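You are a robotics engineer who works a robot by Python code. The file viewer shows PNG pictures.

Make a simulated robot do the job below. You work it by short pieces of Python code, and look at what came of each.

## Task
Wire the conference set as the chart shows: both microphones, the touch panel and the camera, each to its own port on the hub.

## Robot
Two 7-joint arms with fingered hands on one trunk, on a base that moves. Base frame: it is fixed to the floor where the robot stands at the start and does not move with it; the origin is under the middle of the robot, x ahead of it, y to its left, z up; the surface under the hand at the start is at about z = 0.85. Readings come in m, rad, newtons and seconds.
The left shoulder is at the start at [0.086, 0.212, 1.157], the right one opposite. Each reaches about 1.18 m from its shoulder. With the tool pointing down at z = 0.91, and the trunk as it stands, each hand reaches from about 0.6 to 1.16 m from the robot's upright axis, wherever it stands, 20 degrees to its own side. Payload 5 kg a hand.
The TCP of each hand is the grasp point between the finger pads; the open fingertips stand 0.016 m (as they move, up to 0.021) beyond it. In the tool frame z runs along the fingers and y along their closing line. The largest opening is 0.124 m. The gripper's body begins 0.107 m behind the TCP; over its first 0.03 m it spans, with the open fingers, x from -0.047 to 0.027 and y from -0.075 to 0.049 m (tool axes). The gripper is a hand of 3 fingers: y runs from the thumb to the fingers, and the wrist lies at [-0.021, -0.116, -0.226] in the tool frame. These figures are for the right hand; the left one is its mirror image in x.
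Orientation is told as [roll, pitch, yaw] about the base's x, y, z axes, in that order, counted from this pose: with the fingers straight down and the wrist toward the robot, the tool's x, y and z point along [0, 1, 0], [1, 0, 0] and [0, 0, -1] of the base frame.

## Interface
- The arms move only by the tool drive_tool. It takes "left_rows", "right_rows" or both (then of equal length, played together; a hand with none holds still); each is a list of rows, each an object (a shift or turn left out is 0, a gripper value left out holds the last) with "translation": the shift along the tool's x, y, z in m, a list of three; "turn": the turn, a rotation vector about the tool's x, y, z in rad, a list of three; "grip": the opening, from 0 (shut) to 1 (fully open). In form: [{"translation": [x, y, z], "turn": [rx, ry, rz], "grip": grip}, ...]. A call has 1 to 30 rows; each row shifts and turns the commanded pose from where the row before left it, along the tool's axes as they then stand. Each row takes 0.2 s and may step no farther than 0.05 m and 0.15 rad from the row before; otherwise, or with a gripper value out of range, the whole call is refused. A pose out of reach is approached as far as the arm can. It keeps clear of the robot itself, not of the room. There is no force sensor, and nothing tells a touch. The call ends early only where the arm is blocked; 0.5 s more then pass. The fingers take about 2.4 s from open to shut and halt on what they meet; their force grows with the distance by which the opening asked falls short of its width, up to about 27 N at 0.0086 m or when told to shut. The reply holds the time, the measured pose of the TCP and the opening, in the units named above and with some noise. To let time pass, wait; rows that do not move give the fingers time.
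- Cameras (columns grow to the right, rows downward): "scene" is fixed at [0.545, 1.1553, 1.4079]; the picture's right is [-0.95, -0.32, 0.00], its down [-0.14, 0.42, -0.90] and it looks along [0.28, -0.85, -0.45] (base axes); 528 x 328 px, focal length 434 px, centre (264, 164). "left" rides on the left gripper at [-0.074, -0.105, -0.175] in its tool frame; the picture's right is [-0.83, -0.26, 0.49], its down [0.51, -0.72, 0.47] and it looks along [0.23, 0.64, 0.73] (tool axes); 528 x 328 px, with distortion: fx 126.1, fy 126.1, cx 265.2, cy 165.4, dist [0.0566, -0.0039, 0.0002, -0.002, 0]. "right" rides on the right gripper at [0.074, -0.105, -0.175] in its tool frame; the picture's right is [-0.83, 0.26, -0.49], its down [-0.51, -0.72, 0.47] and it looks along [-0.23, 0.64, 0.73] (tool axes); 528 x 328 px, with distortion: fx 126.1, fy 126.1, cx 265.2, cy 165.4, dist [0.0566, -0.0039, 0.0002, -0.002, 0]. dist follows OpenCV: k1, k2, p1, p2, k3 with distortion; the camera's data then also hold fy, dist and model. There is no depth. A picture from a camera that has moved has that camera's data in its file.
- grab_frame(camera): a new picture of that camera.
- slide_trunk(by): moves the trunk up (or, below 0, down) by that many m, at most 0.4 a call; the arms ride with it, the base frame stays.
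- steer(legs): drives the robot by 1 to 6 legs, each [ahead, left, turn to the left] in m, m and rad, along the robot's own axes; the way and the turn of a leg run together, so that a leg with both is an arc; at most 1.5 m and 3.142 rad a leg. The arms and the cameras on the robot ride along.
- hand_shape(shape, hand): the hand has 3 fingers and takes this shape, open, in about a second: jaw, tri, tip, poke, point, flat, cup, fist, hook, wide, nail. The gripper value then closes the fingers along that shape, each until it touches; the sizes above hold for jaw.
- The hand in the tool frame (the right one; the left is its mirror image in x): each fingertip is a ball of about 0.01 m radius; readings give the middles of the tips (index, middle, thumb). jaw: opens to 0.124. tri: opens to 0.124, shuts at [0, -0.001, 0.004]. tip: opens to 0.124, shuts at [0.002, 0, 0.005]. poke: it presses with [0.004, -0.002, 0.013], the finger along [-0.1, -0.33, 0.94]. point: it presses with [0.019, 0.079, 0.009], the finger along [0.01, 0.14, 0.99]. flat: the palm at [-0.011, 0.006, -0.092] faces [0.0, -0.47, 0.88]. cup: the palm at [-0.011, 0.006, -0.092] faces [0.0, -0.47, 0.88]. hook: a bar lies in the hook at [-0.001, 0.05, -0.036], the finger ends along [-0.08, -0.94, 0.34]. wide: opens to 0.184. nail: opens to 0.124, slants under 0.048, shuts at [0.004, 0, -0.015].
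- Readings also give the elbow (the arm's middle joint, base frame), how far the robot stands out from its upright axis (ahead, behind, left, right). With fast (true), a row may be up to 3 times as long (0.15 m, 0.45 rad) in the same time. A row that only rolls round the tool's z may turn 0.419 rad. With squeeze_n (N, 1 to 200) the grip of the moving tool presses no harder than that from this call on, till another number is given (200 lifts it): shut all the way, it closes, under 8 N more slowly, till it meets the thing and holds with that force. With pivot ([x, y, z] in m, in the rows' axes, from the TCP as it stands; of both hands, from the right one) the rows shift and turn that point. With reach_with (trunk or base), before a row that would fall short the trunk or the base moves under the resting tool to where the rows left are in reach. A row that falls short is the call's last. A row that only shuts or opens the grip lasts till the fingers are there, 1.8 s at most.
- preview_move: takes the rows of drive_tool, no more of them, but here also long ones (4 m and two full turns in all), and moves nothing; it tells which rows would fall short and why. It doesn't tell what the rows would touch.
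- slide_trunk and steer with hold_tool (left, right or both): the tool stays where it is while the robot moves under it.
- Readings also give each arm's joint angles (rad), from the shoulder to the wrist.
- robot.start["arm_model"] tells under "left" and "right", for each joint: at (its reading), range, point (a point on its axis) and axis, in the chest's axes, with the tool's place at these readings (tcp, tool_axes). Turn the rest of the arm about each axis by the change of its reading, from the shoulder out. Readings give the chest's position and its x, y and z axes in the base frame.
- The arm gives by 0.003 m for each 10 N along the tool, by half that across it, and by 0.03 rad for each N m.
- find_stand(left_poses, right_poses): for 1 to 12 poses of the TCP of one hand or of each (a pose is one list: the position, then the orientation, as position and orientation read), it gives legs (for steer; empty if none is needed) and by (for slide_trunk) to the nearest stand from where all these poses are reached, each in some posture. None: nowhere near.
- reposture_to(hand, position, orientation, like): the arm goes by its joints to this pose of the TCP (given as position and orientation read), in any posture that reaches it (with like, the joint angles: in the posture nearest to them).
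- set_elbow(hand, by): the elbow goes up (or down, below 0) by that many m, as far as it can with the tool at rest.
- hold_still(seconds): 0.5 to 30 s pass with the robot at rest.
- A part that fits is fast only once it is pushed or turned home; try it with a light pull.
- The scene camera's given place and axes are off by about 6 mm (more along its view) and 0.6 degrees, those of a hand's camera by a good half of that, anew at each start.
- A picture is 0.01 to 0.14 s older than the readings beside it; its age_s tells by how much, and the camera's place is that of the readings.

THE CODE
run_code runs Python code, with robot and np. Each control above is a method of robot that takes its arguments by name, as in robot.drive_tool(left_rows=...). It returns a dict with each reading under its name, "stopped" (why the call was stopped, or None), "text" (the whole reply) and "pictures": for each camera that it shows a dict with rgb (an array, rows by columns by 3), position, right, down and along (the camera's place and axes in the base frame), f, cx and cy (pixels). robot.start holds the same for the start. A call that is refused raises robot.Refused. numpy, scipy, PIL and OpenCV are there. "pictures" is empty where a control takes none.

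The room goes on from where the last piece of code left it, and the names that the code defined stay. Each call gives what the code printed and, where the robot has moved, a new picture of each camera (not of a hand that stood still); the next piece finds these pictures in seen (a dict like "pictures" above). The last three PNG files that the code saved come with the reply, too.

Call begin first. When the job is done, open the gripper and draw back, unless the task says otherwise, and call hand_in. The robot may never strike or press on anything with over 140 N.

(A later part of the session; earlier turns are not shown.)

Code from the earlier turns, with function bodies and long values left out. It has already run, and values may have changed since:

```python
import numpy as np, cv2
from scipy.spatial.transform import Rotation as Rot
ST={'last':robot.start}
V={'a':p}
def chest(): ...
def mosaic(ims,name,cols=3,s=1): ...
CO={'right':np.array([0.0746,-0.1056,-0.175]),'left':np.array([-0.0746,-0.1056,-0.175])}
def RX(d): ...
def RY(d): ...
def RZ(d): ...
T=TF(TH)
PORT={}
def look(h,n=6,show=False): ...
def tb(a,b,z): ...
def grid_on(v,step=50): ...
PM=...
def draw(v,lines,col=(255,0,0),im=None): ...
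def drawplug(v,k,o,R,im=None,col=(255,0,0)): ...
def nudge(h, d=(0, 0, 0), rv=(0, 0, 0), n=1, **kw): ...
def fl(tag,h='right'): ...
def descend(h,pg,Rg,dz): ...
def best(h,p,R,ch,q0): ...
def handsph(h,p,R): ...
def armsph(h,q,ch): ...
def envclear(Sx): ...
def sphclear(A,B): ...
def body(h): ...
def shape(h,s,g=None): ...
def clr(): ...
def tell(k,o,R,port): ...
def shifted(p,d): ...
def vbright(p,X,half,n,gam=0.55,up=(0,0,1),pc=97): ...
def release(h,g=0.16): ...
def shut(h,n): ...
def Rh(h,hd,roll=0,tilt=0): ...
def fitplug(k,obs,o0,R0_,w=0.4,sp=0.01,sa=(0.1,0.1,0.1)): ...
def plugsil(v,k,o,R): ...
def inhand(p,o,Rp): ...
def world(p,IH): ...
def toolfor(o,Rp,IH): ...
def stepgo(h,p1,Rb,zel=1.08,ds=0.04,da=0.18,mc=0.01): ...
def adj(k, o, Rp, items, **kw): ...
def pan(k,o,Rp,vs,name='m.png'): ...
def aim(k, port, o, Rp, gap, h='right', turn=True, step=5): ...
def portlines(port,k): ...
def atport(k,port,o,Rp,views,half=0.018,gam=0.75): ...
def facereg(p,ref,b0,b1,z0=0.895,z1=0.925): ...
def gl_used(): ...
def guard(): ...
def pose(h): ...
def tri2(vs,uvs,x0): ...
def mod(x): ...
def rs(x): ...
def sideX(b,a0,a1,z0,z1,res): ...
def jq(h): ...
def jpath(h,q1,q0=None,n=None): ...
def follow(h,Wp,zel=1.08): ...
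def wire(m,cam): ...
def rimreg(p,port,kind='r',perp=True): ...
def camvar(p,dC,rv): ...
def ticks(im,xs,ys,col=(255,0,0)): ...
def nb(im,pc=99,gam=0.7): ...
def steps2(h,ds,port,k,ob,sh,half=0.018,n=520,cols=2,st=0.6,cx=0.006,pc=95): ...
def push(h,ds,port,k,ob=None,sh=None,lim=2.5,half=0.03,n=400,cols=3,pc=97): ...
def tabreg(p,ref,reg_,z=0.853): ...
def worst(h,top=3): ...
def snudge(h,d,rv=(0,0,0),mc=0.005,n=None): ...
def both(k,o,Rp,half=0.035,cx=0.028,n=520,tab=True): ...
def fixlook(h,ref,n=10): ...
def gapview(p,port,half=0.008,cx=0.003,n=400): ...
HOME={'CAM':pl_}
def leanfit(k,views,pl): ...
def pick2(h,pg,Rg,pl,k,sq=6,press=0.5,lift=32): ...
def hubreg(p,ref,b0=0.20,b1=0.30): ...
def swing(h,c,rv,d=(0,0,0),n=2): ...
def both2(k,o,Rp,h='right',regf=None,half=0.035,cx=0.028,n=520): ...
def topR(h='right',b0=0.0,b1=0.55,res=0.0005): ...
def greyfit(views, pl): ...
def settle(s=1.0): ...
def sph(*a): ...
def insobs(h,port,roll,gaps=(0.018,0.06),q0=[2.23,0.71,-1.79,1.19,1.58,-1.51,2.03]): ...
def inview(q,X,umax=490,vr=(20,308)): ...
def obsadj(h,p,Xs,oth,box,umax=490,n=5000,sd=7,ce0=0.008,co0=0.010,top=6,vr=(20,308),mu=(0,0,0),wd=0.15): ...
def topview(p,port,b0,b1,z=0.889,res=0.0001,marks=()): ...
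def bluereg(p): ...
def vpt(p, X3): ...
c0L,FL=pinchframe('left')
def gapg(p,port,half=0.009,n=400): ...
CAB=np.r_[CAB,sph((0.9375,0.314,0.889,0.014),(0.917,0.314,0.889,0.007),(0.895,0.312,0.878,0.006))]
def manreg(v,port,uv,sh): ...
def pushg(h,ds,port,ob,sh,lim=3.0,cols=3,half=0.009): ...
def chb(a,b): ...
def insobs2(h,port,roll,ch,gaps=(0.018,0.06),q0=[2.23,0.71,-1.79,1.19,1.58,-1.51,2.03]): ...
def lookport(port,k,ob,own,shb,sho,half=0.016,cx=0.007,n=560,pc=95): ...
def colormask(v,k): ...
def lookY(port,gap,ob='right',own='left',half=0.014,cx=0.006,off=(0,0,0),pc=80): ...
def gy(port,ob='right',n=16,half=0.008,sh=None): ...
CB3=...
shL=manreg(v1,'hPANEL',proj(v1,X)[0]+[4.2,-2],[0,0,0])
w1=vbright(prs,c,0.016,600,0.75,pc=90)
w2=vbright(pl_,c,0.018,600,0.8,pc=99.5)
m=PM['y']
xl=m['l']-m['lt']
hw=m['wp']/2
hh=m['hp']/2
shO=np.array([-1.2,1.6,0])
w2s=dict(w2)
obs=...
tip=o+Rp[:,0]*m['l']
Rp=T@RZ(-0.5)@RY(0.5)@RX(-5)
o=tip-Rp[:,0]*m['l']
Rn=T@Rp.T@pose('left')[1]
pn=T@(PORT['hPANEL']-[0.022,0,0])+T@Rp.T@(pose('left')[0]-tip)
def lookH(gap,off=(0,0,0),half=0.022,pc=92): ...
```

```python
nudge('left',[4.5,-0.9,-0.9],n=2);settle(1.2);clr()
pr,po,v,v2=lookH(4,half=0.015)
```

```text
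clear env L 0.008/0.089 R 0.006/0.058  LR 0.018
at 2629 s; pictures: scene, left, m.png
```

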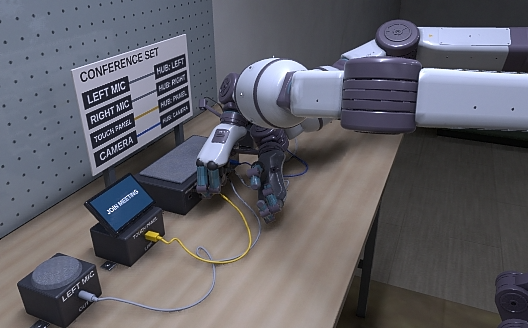

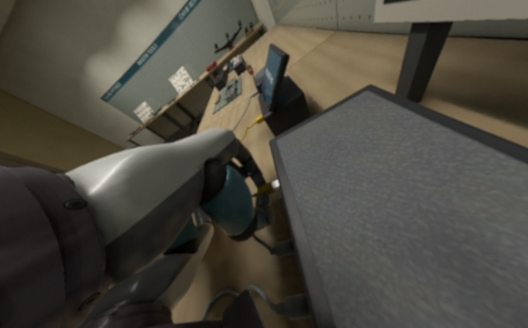

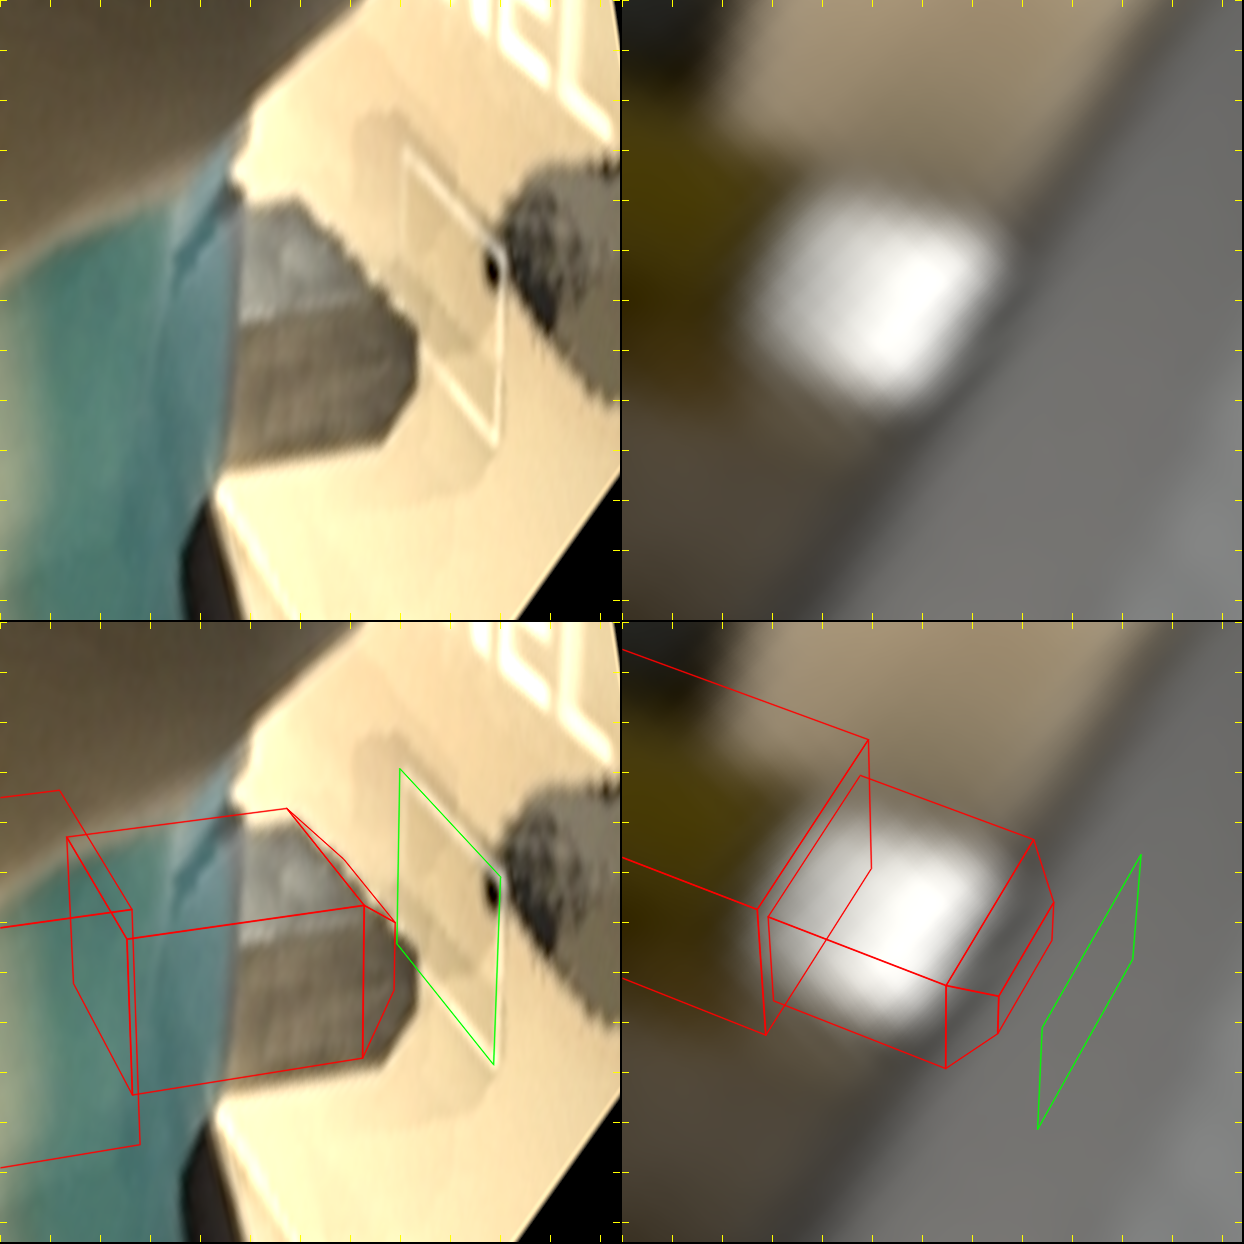

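```python
steps2('left',[[2,0.3,0.8],[2,0,0],[2,0,0],lambda: shut('left',12),[2,0,0],[2,0,0]],'hPANEL','y','right',shL,half=0.016,cx=0.006,st=0.5,cols=3,n=420,pc=92);clr()
V['own']=look('left',12)
mosaic([topview(shifted(V['own'],shO),'hPANEL',0.403,0.459,marks=[0.4312],res=0.00013)],'m2.png',1)
```

```text
[2.  0.3 0.8] lag [-1.2  0.7 -0.4] w 0.009 idx/thumb moved [[0.0, 0.0, 0.0], [0.0, 0.0, 0.0]] i-t [-1.  29.4 -0.6]
[4.  0.3 0.8] lag [-0.4  0.4 -1.1] w 0.009 idx/thumb moved [[0.0, 0.0, 0.0], [0.0, 0.0, 0.0]] i-t [-1.  29.4 -0.6]
[6.  0.3 0.8] lag [-0.9  1.1  0. ] w 0.009 idx/thumb moved [[0.0, 0.0, 0.0], [0.0, 0.0, 0.0]] i-t [-1.  29.4 -0.6]
[6.  0.3 0.8] lag [-0.9  1.1 -0. ] w 0.0088 idx/thumb moved [[0.0, 0.0, 0.0], [-1.0, -0.6, -2.1]] i-t [ 0.  30.1  1.5]
[8.  0.3 0.8] lag [-1.9  2.   0.7] w 0.0087 idx/thumb moved [[0.0, 0.0, 0.0], [-1.9, -0.6, -2.3]] i-t [ 0.9 30.1  1.7]
[10.   0.3  0.8] lag [-1.7  1.4  0.7] w 0.0081 idx/thumb moved [[0.0, 0.0, 0.0], [-1.9, -0.6, -2.3]] i-t [ 0.9 30.1  1.7]
clear env L 0.006/0.087 R 0.006/0.057  LR 0.019
at 2639 s; pictures: scene, left, m.png, m2.png
```

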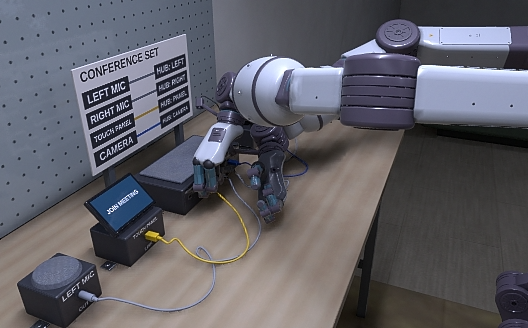

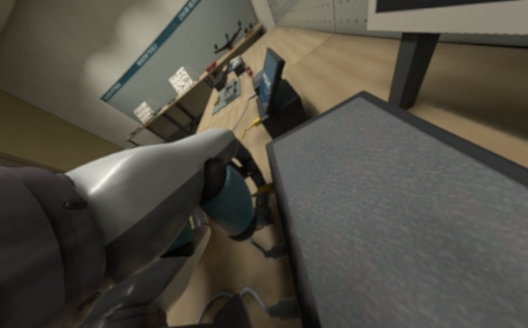

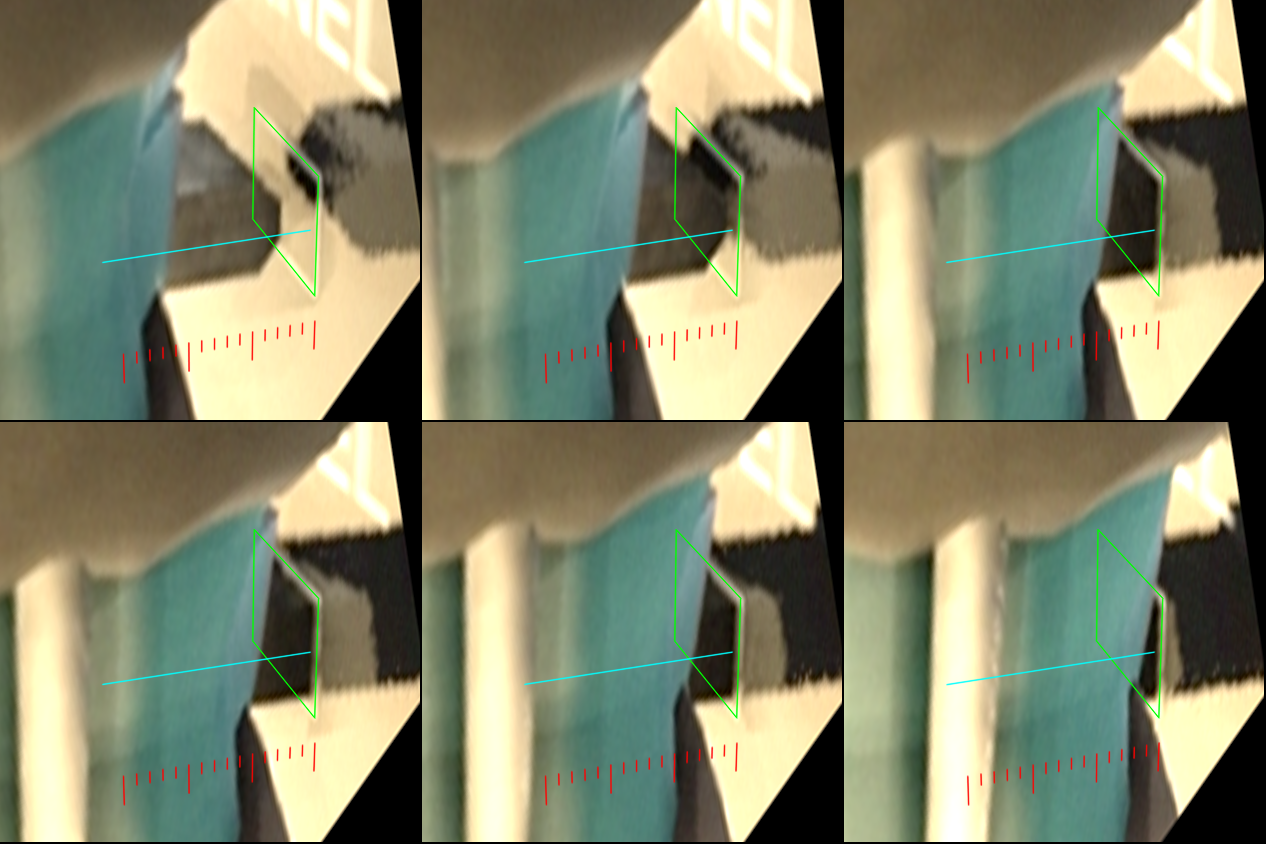

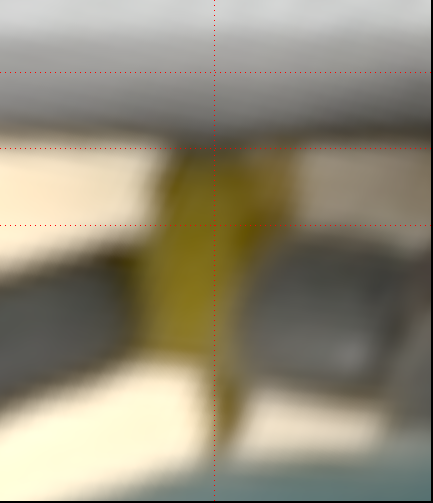

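```python
steps2('left',[[1.5,-0.4,-0.4],[1.5,0,0],[1.2,0,0]],'hPANEL','y','right',shL,half=0.016,cx=0.006,st=0.5,cols=3,n=300,pc=92);clr()
V['own']=look('left',12)
mosaic([topview(shifted(V['own'],shO),'hPANEL',0.403,0.459,marks=[0.4312],res=0.00013)],'m2.png',1)
```

```text
[ 1.5 -0.4 -0.4] lag [0.2 0.7 0.5] w 0.0087 idx/thumb moved [[0.0, 0.0, 0.0], [1.3, 0.5, 1.5]] i-t [-0.4 29.5  0.3]
[ 3.  -0.4 -0.4] lag [ 0.9 -0.2  0.8] w 0.0087 idx/thumb moved [[0.0, 0.0, 0.0], [1.3, 0.5, 1.5]] i-t [-0.4 29.5  0.2]
[ 4.2 -0.4 -0.4] lag [ 0.9 -0.1 -0.4] w 0.0087 idx/thumb moved [[0.0, 0.0, 0.0], [1.3, 0.5, 1.5]] i-t [-0.4 29.5  0.2]
clear env L 0.001/0.085 R 0.008/0.057  LR 0.018
at 2643 s; pictures: scene, left, m.png, m2.png
```

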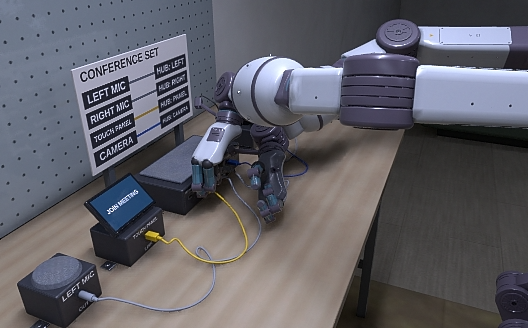

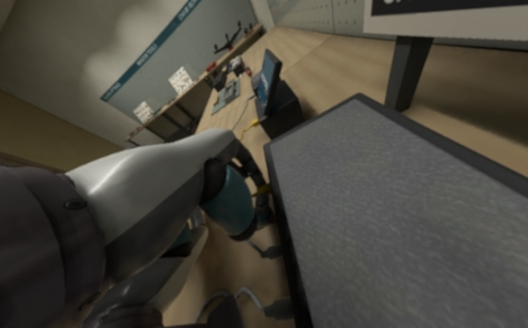

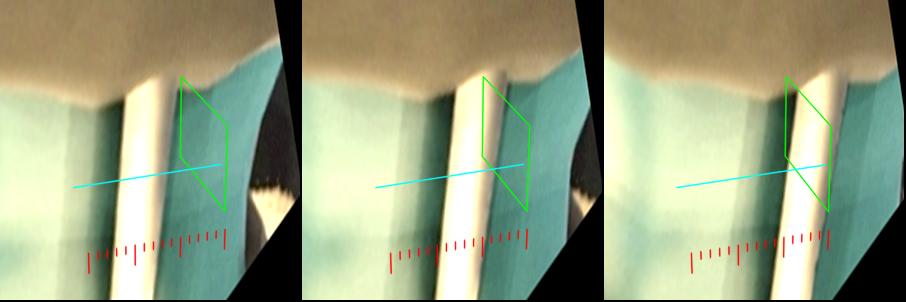

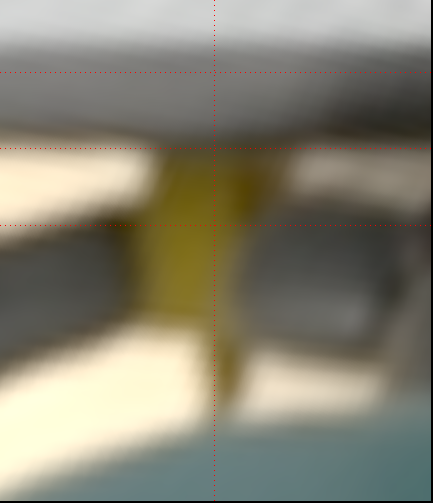

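```python
nudge('left',[-1.0,0,0]);settle(0.5);release('left',0.2);clr()
print(snudge('left',[-3,3,12],mc=-0.003));print(snudge('left',[-8,10,25],mc=-0.003));print(snudge('left',[-8,6,4]));settle(0.6);clr()
shape('left','tip',0.16)
p,R=pose('left');Rn=Rh('left',0,-30,0)@FL.T;print(stepgo('left',p+T@[0,0,0.0],Rn,mc=0.005));clr()
pr=shifted(look('right',12),shL);c=T@(PORT['hPANEL']+[-0.02,0,0])
oP=T@(PORT['hPANEL']+[-0.005,0,0])
v1=vbright(pr,c,0.03,560,0.7,pc=90)
mosaic([grid_on(v1),draw(v1,portlines('hPANEL','y'),(0,255,0),drawplug(v1,'y',oP,T))],'m.png',2)
```

```text
clear env L 0.001/0.084 R 0.008/0.056  LR 0.018
True
True
True
clear env L 0.024/0.131 R 0.008/0.056  LR 0.051
tip 2656.4 w 0.02 gap 40.4 [[-1.8, 19.1, 4.8], [12.5, -4.3, -56.4], [0.4, -21.2, 4.2]]
left [0.9376 0.3729 0.9207] [ 2.2 27.2 89.7] w 0.0199 elb [0.5316 0.5766 1.1871] q [2.248, 0.784, -1.709, 1.265, 1.531, -1.651, 2.101]
True
clear env L 0.025/0.137 R 0.008/0.057  LR 0.063
at 2661 s; pictures: scene, left, m.png
```

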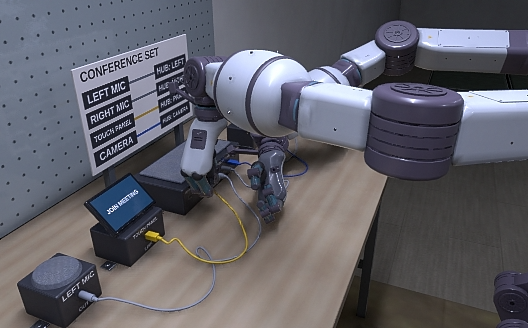

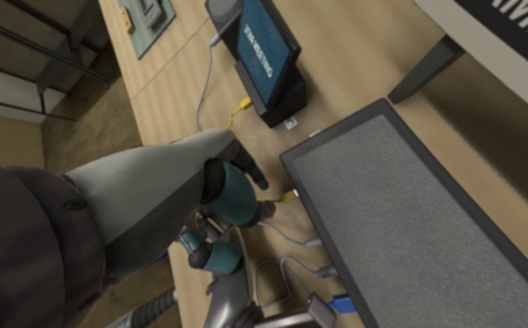

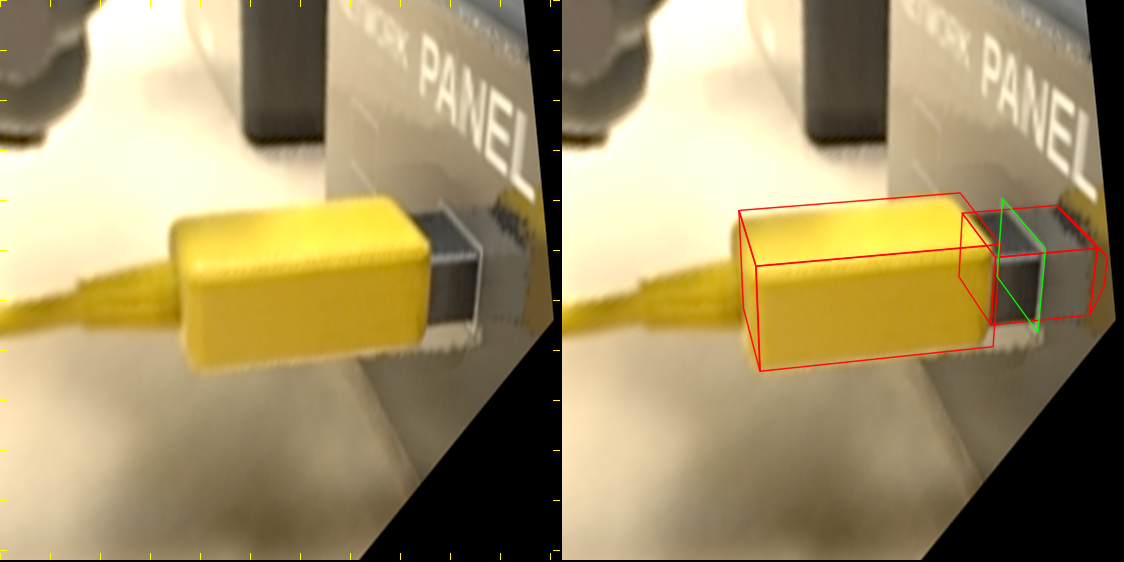

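```python
gap=0.0055
pn=T@(PORT['hPANEL']+[-gap-0.025-0.009,-0.002,0.001])-Rn@c0L
stepgo('left',pn-Rn[:,2]*0.012,Rn,mc=0.003,ds=0.015);descend('left',pn,Rn,0);clr()
oP=T@(PORT['hPANEL']+[-gap,0,0]);RP=T.copy()
_=both2('y',oP,RP,h='left')
```

```text
left [0.9443 0.36   0.9037] [ 2.2 27.2 89.7] w 0.0199 elb [0.5404 0.5661 1.1798] q [2.224, 0.757, -1.705, 1.243, 1.522, -1.635, 2.108]
descend 0 [1.1 1.  0.5] [-0.28 -0.01  0.42]
clear env L 0.017/0.127 R 0.008/0.057  LR 0.054
tips-plug [[-34.1, 16.0, -7.8], [-33.3, -19.5, 11.4]]
at 2665 s; pictures: scene, left, m.png
```

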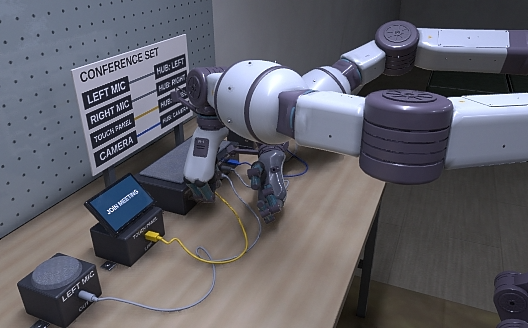

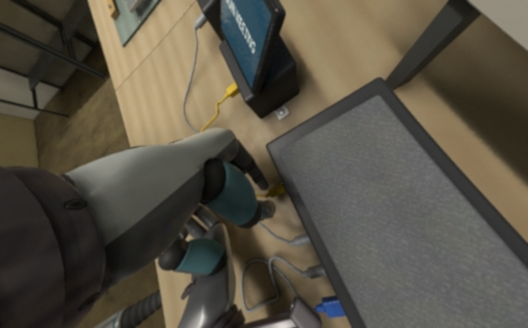

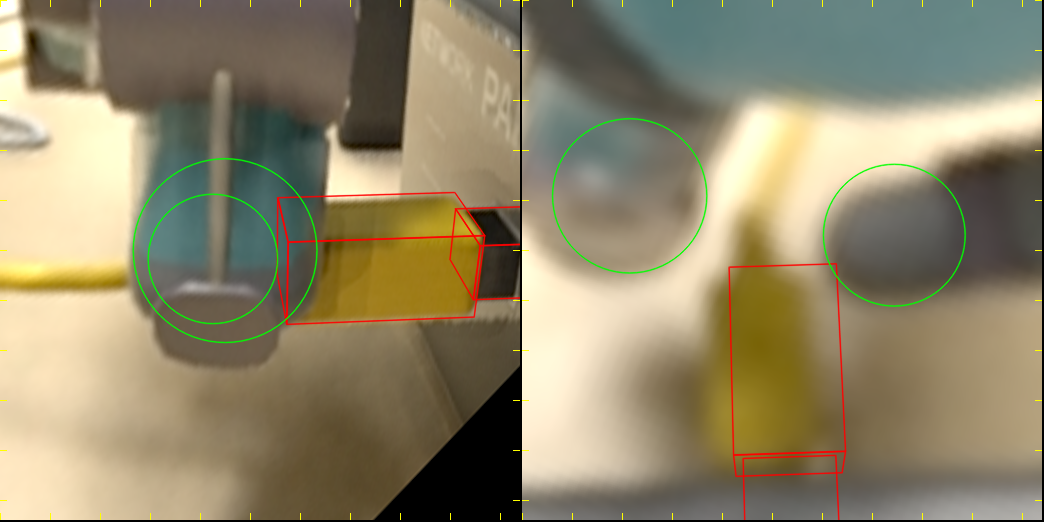

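```python
nudge('left',[-0.3,-1.4,-0.5]);settle(0.5)
shut('left',8);fl('shut','left')
pushg('left',[[3,0,0],[2.5,0,0],[2,-0.5,0],[2,0,0],[1.5,0,0.4],[1.5,0,0]],'hPANEL','right',shL,lim=4.0,half=0.012)
```

```text
shut 2668.7 w 0.0016 gap 21.5 [[-4.3, 9.8, 6.0], [13.0, -3.3, -70.3], [0.1, -11.1, 3.2]]
[3. 0. 0.] lag [-3.   1.7 -0.6] w 0.0016 idx/thumb moved [[-0.3, 1.1, -0.4], [0.0, 0.0, 0.0]] i-t [  2.5  18.7 -12.6]
[5.5 0.  0. ] lag [-3.5  1.4 -0.9] w 0.0016 idx/thumb moved [[-1.2, 1.2, -0.7], [-0.9, 0.2, 0.1]] i-t [  2.5  18.5 -13. ]
[ 7.5 -0.5  0. ] lag [-3.   0.3  0.3] w 0.0019 idx/thumb moved [[-1.2, 1.2, -0.7], [-0.9, 0.2, 0.1]] i-t [  2.5  18.5 -13. ]
[ 9.5 -0.5  0. ] lag [-4.   1.6  0.4] w 0.0019 idx/thumb moved [[-1.2, 1.2, -0.7], [-0.9, 0.2, 0.1]] i-t [  2.5  18.5 -13. ]
[11.  -0.5  0.4] lag [-5.   2.1 -0. ] w 0.0019 idx/thumb moved [[-1.2, 1.2, -0.7], [-0.9, 0.2, 0.1]] i-t [  2.5  18.6 -13. ]
[12.5 -0.5  0.4] lag [-6.5  2.7 -1.8] w 0.0019 idx/thumb moved [[-1.2, 1.2, -0.7], [-0.9, 0.2, 0.1]] i-t [  2.4  18.6 -13. ]
at 2678 s; pictures: scene, left, m.png
```

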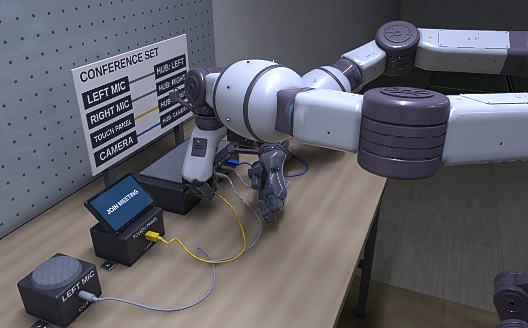

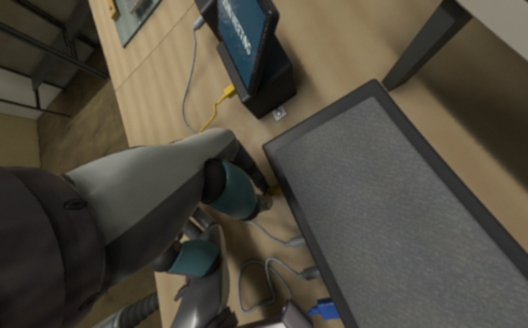

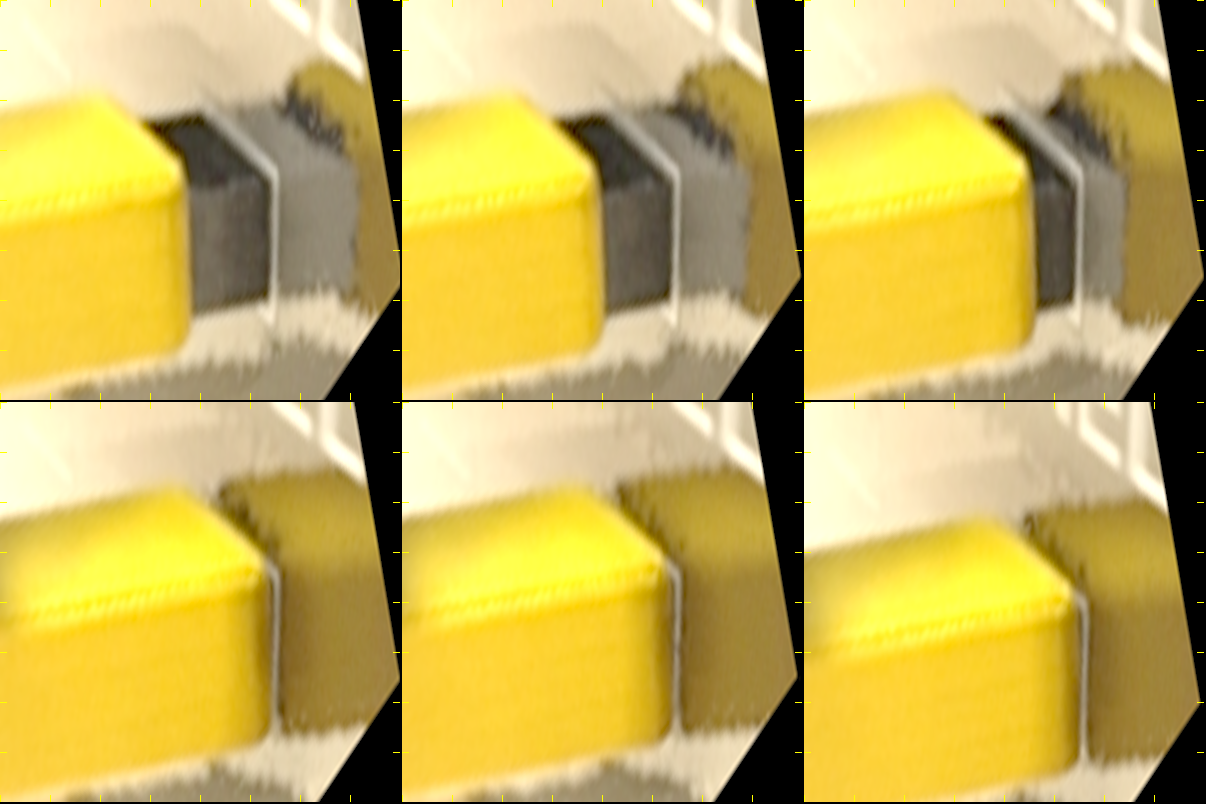

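```python
ims=[]
def gy2(port,n=16,half=0.011):
    p=shifted(look('right',n),shL);V['last']=p
    return grid_on(vbright(p,T@(PORT[port]+[-0.003,-0.002,0.001]),half,400,0.7,pc=97))
M0=pose('left')[0];cum=np.zeros(3)
for d in ([0.7,-0.8,1.5],[-6.5,0,-0.5],[-2,0,0],[-2,0,0],[-1.5,0,0],[-1.5,0,0]):
    nudge('left',d,n=2);settle(1.0);cum+=d;print(cum,((pose('left')[0]-M0)@T*1000).round(1),ST['last']['left_grip_width']);ims.append(gy2('hPANEL'))
fl('','left');mosaic(ims,'m.png',3)
```

```text
[ 0.7 -0.8  1.5] [ 1.4 -1.1  1.4] 0.002
[-5.8 -0.8  1. ] [ 0.5 -1.8  1.7] 0.0019
[-7.8 -0.8  1. ] [-1.1 -4.2  1.1] 0.002
[-9.8 -0.8  1. ] [-1.5 -3.9  0.9] 0.002
[-11.3  -0.8   1. ] [-3.  -2.5  1.4] 0.002
[-12.8  -0.8   1. ] [-4.3 -3.1  1.3] 0.002
 2688.3 w 0.002 gap 21.1 [[-3.9, 10.0, 4.8], [13.0, -3.3, -70.3], [-1.1, -10.9, 3.5]]
at 2688 s; pictures: scene, left, m.png
```

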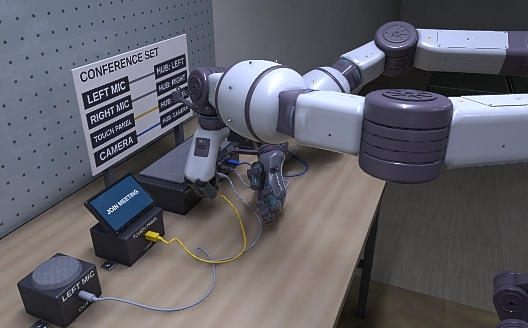

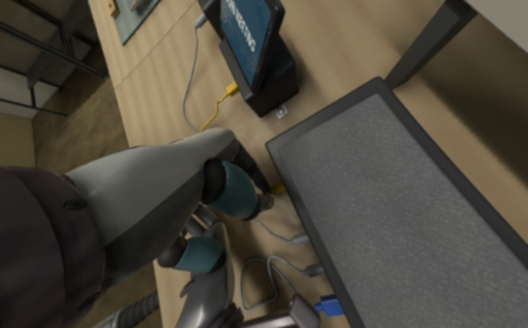

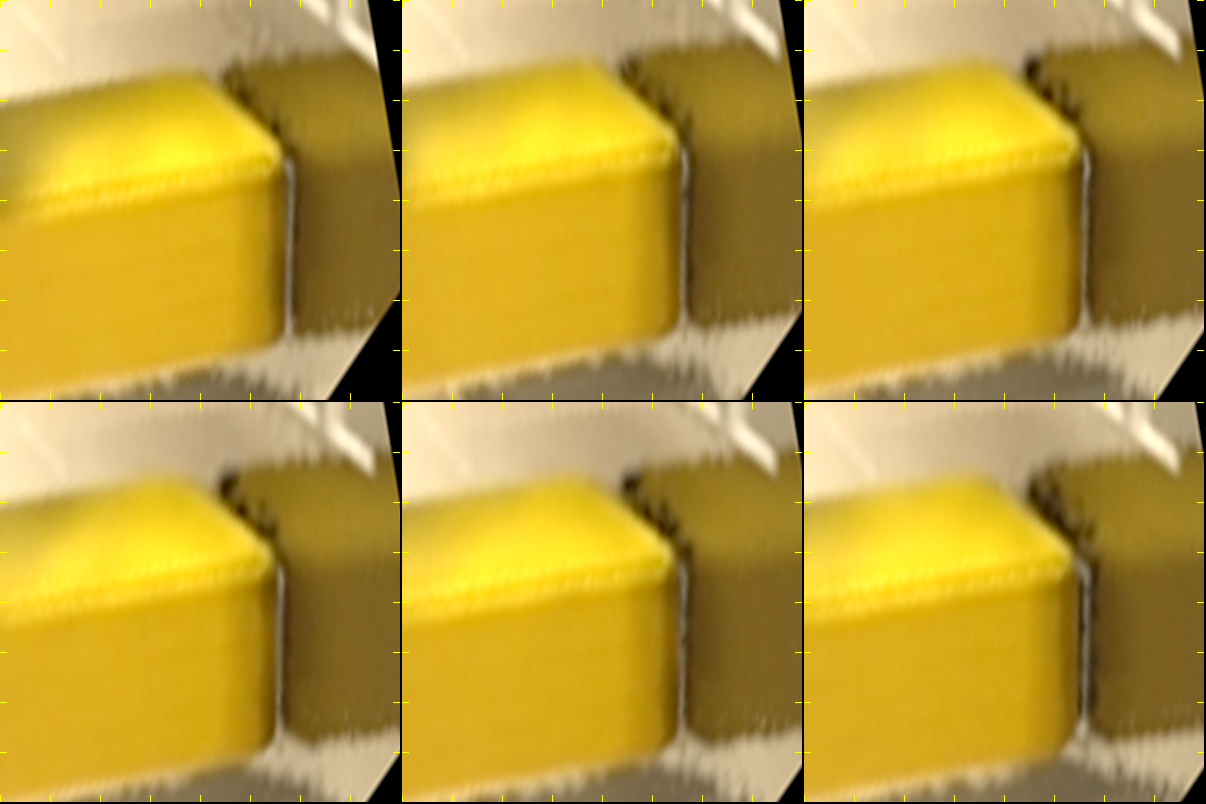

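```python
ims=[]
for d in ([0,2,0],[-1.5,0,0],[-1.5,0,0]):
    nudge('left',d,n=2);settle(1.0);cum+=d;print(cum,((pose('left')[0]-M0)@T*1000).round(1),ST['last']['left_grip_width']);fl('','left');ims.append(gy2('hPANEL'))
mosaic(ims,'m.png',3)
```

```text
[-12.8   1.2   1. ] [-4.6  0.   1.2] 0.002
 2690.0 w 0.002 gap 21.1 [[-3.9, 10.0, 4.8], [13.0, -3.3, -70.3], [-1.1, -10.9, 3.5]]
[-14.3   1.2   1. ] [-4.7  0.4  1.2] 0.002
 2691.7 w 0.002 gap 21.1 [[-3.9, 10.0, 4.8], [13.0, -3.3, -70.3], [-1.1, -10.9, 3.5]]
[-15.8   1.2   1. ] [-4.9 -0.9  2. ] 0.002
 2693.4 w 0.002 gap 21.1 [[-3.9, 10.0, 4.8], [13.0, -3.3, -70.3], [-1.1, -10.9, 3.5]]
at 2693 s; pictures: scene, m.png
```

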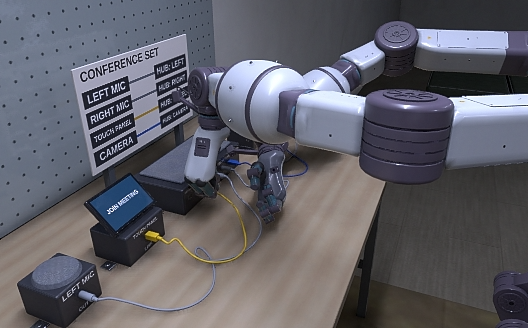

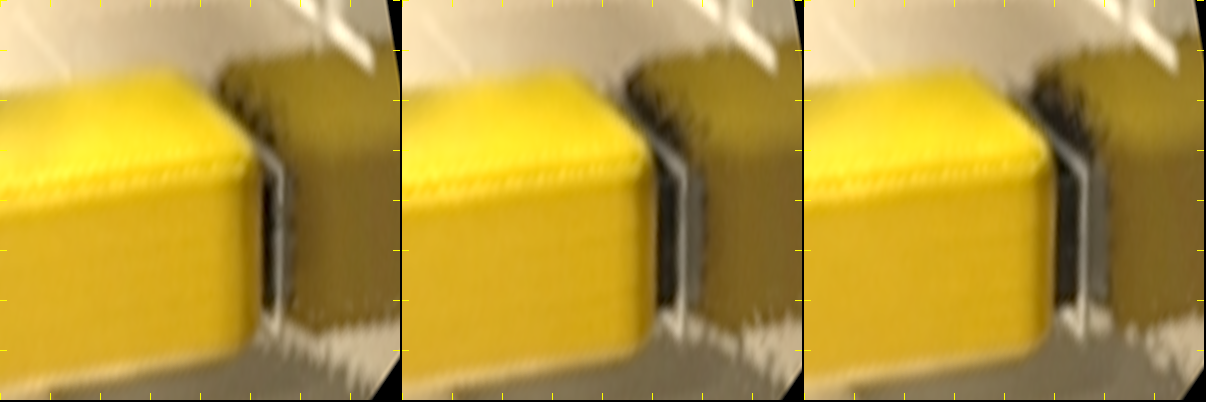

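```python
ims=[]
for d in ([2.5,0,0],[2.5,0,0],[2,0,0],[2,0,0],[2,-0.5,0],[2,0,0]):
    nudge('left',d,n=2);settle(1.0);cum+=d;print(cum,((pose('left')[0]-M0)@T*1000).round(1),ST['last']['left_grip_width']);ims.append(gy2('hPANEL'))
fl('','left');mosaic(ims,'m.png',3)
```

```text
[-13.3   1.2   1. ] [-4.4 -0.5  1.7] 0.002
[-10.8   1.2   1. ] [-3.8 -0.3  3.2] 0.0
[-8.8  1.2  1. ] [-3.5 -1.   3. ] 0.0
[-6.8  1.2  1. ] [-3.  -1.3  2.7] 0.0
[-4.8  0.7  1. ] [-0.4 -1.2  1.5] 0.0
[-2.8  0.7  1. ] [ 0.1 -1.   2.8] 0.0
 2703.6 w 0.0 gap 21.5 [[-3.8, 10.7, 7.0], [12.6, -3.3, -69.6], [1.9, -9.7, 3.1]]
at 2704 s; pictures: scene, left, m.png
```

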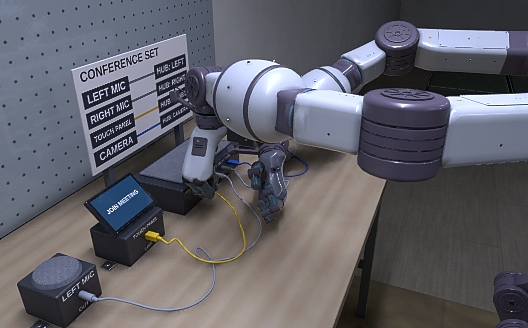

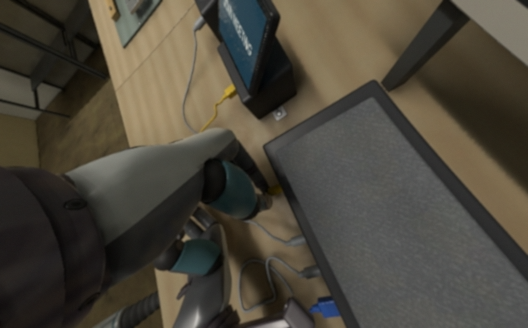

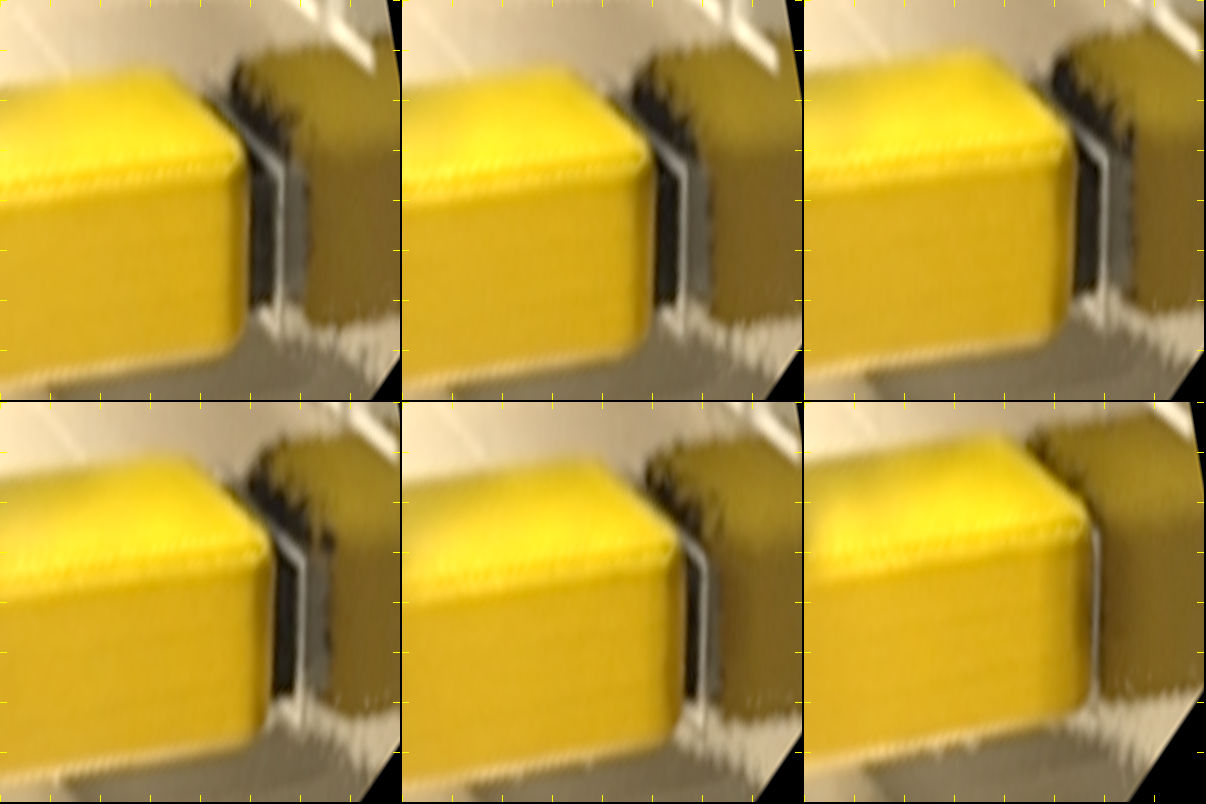

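```python
ims=[]
for d in ([2,0,0],[1.2,-0.5,0],[-4.5,0,0]):
    nudge('left',d,n=2);settle(1.0);cum+=d;print(cum,((pose('left')[0]-M0)@T*1000).round(1),ST['last']['left_grip_width']);ims.append(gy2('hPANEL'))
release('left',0.16);ims.append(gy2('hPANEL'))
p,R=pose('left');d=(-R[:,2]*0.035)@T*1000+np.array([-6,0,0]);print(snudge('left',d,mc=0.003));settle(0.6);clr()
ims.append(gy2('hPANEL'));HOME['hPANEL']=V['last']
ims.append(grid_on(vbright(V['last'],T@(PORT['hPANEL']+[-0.02,0,0]),0.04,400,0.7,pc=95)))
mosaic(ims,'m.png',3)
```

```text
[-0.8  0.7  1. ] [ 0.3 -1.3  2.3] 0.0
[0.4 0.2 1. ] [ 0.7 -1.5  2.3] 0.0
[-4.1  0.2  1. ] [-0.2 -1.5  2.1] 0.0
True
clear env L 0.015/0.141 R 0.006/0.057  LR 0.070
at 2714 s; pictures: scene, left, m.png
```

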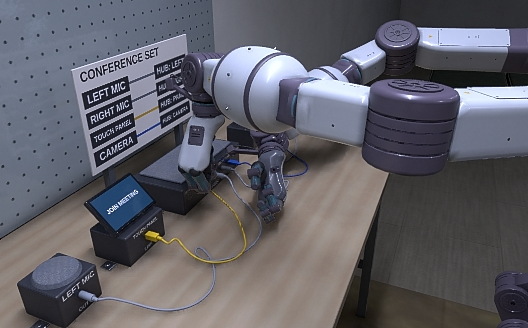

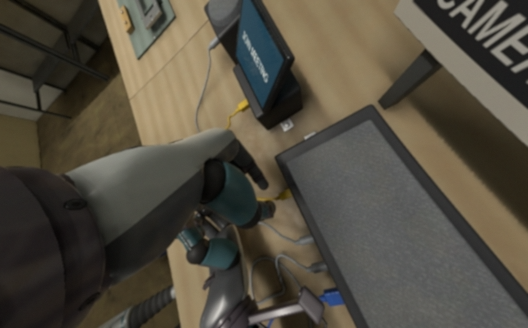

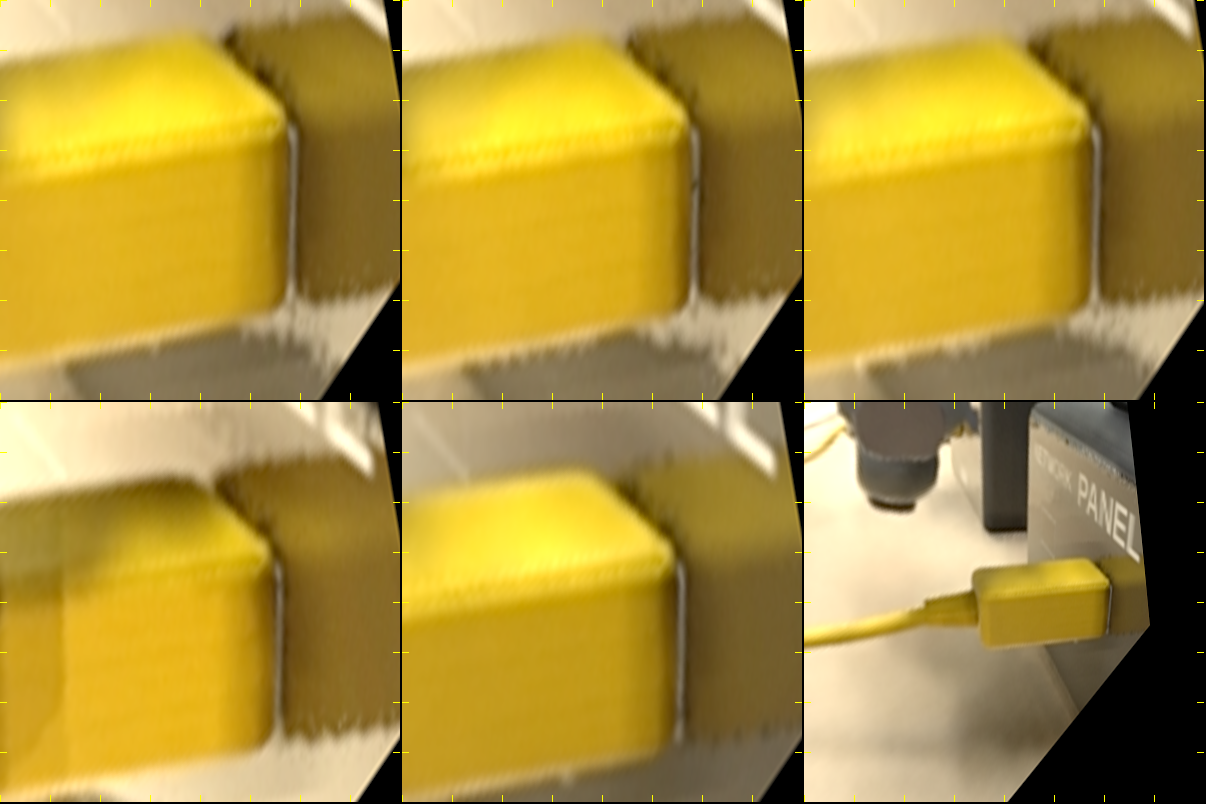

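```python
p,R=pose('left');stepgo('left',p+T@[-0.02,0.04,0.06],R,mc=0.005)
stepgo('left',tb(0.76,0.58,1.08),Rh('left',0,-40),zel=1.08);clr()
p,R=pose('right');RI=R.copy();ok=stepgo('right',p+T@[-0.012,0,0.006],R,zel=1.04,mc=0.004);pI=pose('right')[0];CI=(pI+RI@CO['right'])@T;print(CI)
def inspect_pose(bc,dz=0,da=0): return pI+T@[da,bc-CI[1],dz]
for bc,bb in ((0.26,0.096),(0.20,0.096),(-0.01,-0.1),(-0.19,-0.2),(-0.19,-0.3)):
    pp=inspect_pose(bc);ch=chb(0.03,bb);e,mg,q,el=best('right',pp,RI,ch,jq('right'));S_=np.r_[handsph('right',pp,RI),armsph('right',q,ch)]
    print(bc,bb,'%.4f mg %.2f env %.3f cab %.3f'%(e,mg,envclear(S_),sphclear(S_,np.r_[CAB,CB3])),q.round(2))
ok=stepgo('right',inspect_pose(0.265),RI,zel=1.04,mc=0.006);clr();pr1=look('right',16)
ok=stepgo('right',inspect_pose(0.20),RI,zel=1.04,mc=0.006);clr();pr2=look('right',16)
ims=[gapg(pr1,'hLEFT',0.011),gapg(pr2,'hRIGHT',0.011),gapg(pr2,'hCAM',0.011)]
mosaic(ims,'m.png',3)
```

```text
left [0.9277 0.4111 0.9862] [ 1.8 27.3 90. ] w 0.0231 elb [0.5112 0.5973 1.2125] q [2.292, 0.84, -1.672, 1.271, 1.531, -1.723, 2.054]
left [0.8065 0.5152 1.0781] [ 0.2 40.2 85.3] w 0.0231 elb [0.383  0.7073 1.2094] q [2.335, 1.192, -1.506, 1.499, 1.684, -1.815, 1.902]
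clear env L 0.200/0.311 R 0.007/0.057  LR 0.124
right [0.7949 0.4243 0.9492] [-135.1   58.4  146.1] w 0.0226 elb [ 0.5861 -0.1267  1.1636] q [2.185, -0.021, -2.135, 1.1, -2.754, -0.956, 1.534]
[0.9022 0.327  0.9465]
0.26 0.096 0.0000 mg 0.26 env 0.017 cab 0.026 [ 2.3   0.04 -2.31  1.23 -2.56 -1.02  1.38]
0.2 0.096 0.0000 mg 0.24 env 0.017 cab 0.023 [ 2.32  0.14 -2.33  1.31 -2.58 -1.04  1.35]
-0.01 -0.1 0.0000 mg 0.23 env 0.017 cab 0.073 [ 2.33  0.17 -2.34  1.33 -2.59 -1.05  1.35]
-0.19 -0.2 0.0000 mg 0.20 env 0.017 cab 0.155 [ 2.35  0.29 -2.37  1.4  -2.64 -1.09  1.33]
-0.19 -0.3 0.0000 mg 0.24 env 0.017 cab 0.155 [ 2.32  0.13 -2.33  1.3  -2.58 -1.04  1.36]
right [0.789  0.3613 0.9516] [-135.    58.6  146. ] w 0.0226 elb [ 0.5831 -0.1821  1.1778] q [2.218, 0.094, -2.155, 1.22, -2.756, -0.962, 1.494]
clear env L 0.201/0.311 R 0.019/0.063  LR 0.163
right [0.785  0.2983 0.9485] [-134.9   58.5  146. ] w 0.0226 elb [ 0.5733 -0.2305  1.1873] q [2.241, 0.195, -2.185, 1.299, -2.766, -0.993, 1.461]
clear env L 0.201/0.311 R 0.016/0.061  LR 0.217
code62:4: RuntimeWarning: divide by zero encountered in divide
  v=vview(p,X,half,n,up);im=v['rgbf'].clip(0);v['rgb']=u8(255*(im/np.percentile(im,pc)).clip(0,1)**gam);return v
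at 2730 s; pictures: scene, right, left, m.png
```

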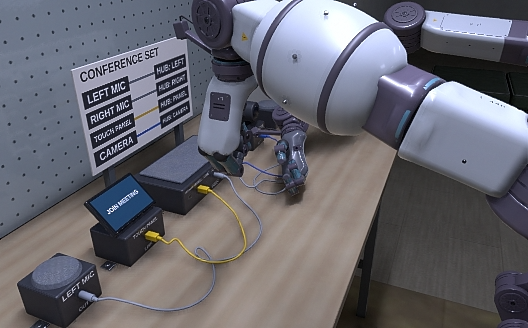

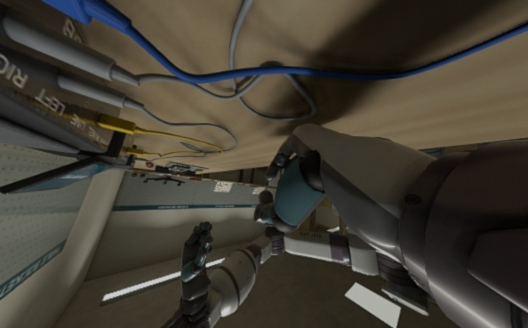

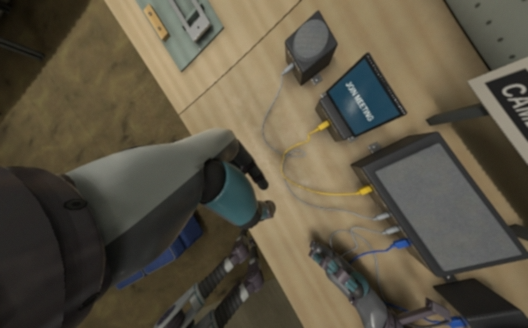

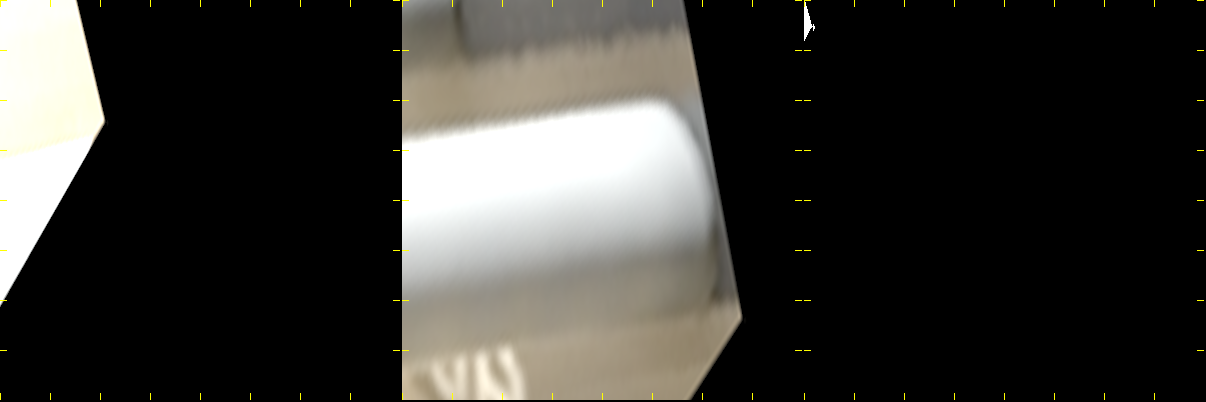

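```python
RI2=Rot.from_rotvec(T@np.radians([0,0,-9])).as_matrix()@RI
def ipose(bc,a=0.903,z=0.947): return tb(a,bc,z)-RI2@CO['right']
pp=ipose(0.165);e,mg,q,el=best('right',pp,RI2,chest(),jq('right'));S_=np.r_[handsph('right',pp,RI2),armsph('right',q,chest())]
print('%.4f mg %.2f env %.3f cab %.3f'%(e,mg,envclear(S_),sphclear(S_,np.r_[CAB,CB3])))
ok=stepgo('right',pp,RI2,zel=1.04,mc=0.006);clr();pr3=look('right',20)
ims=[gapg(pr2,'hLEFT',0.011),gapg(pr3,'hRIGHT',0.011),gapg(pr3,'hCAM',0.011)]
mosaic(ims,'m.png',3)
print({k:type(v) for k,v in HOME.items()})
```

```text
0.0000 mg 0.27 env 0.017 cab 0.013
right [0.8108 0.2816 0.9497] [-135.1   58.5  137.5] w 0.0226 elb [ 0.5672 -0.2511  1.1963] q [2.255, 0.243, -2.199, 1.358, -2.677, -0.866, 1.417]
clear env L 0.201/0.311 R 0.017/0.063  LR 0.230
{'CAM': <class 'dict'>, 'hCAM': <class 'dict'>, 'hRIGHT': <class 'dict'>, 'hLEFT': <class 'dict'>, 'LMIC': <class 'dict'>, 'PANEL': <class 'dict'>, 'hPANEL': <class 'dict'>}
at 2732 s; pictures: scene, right, m.png
```

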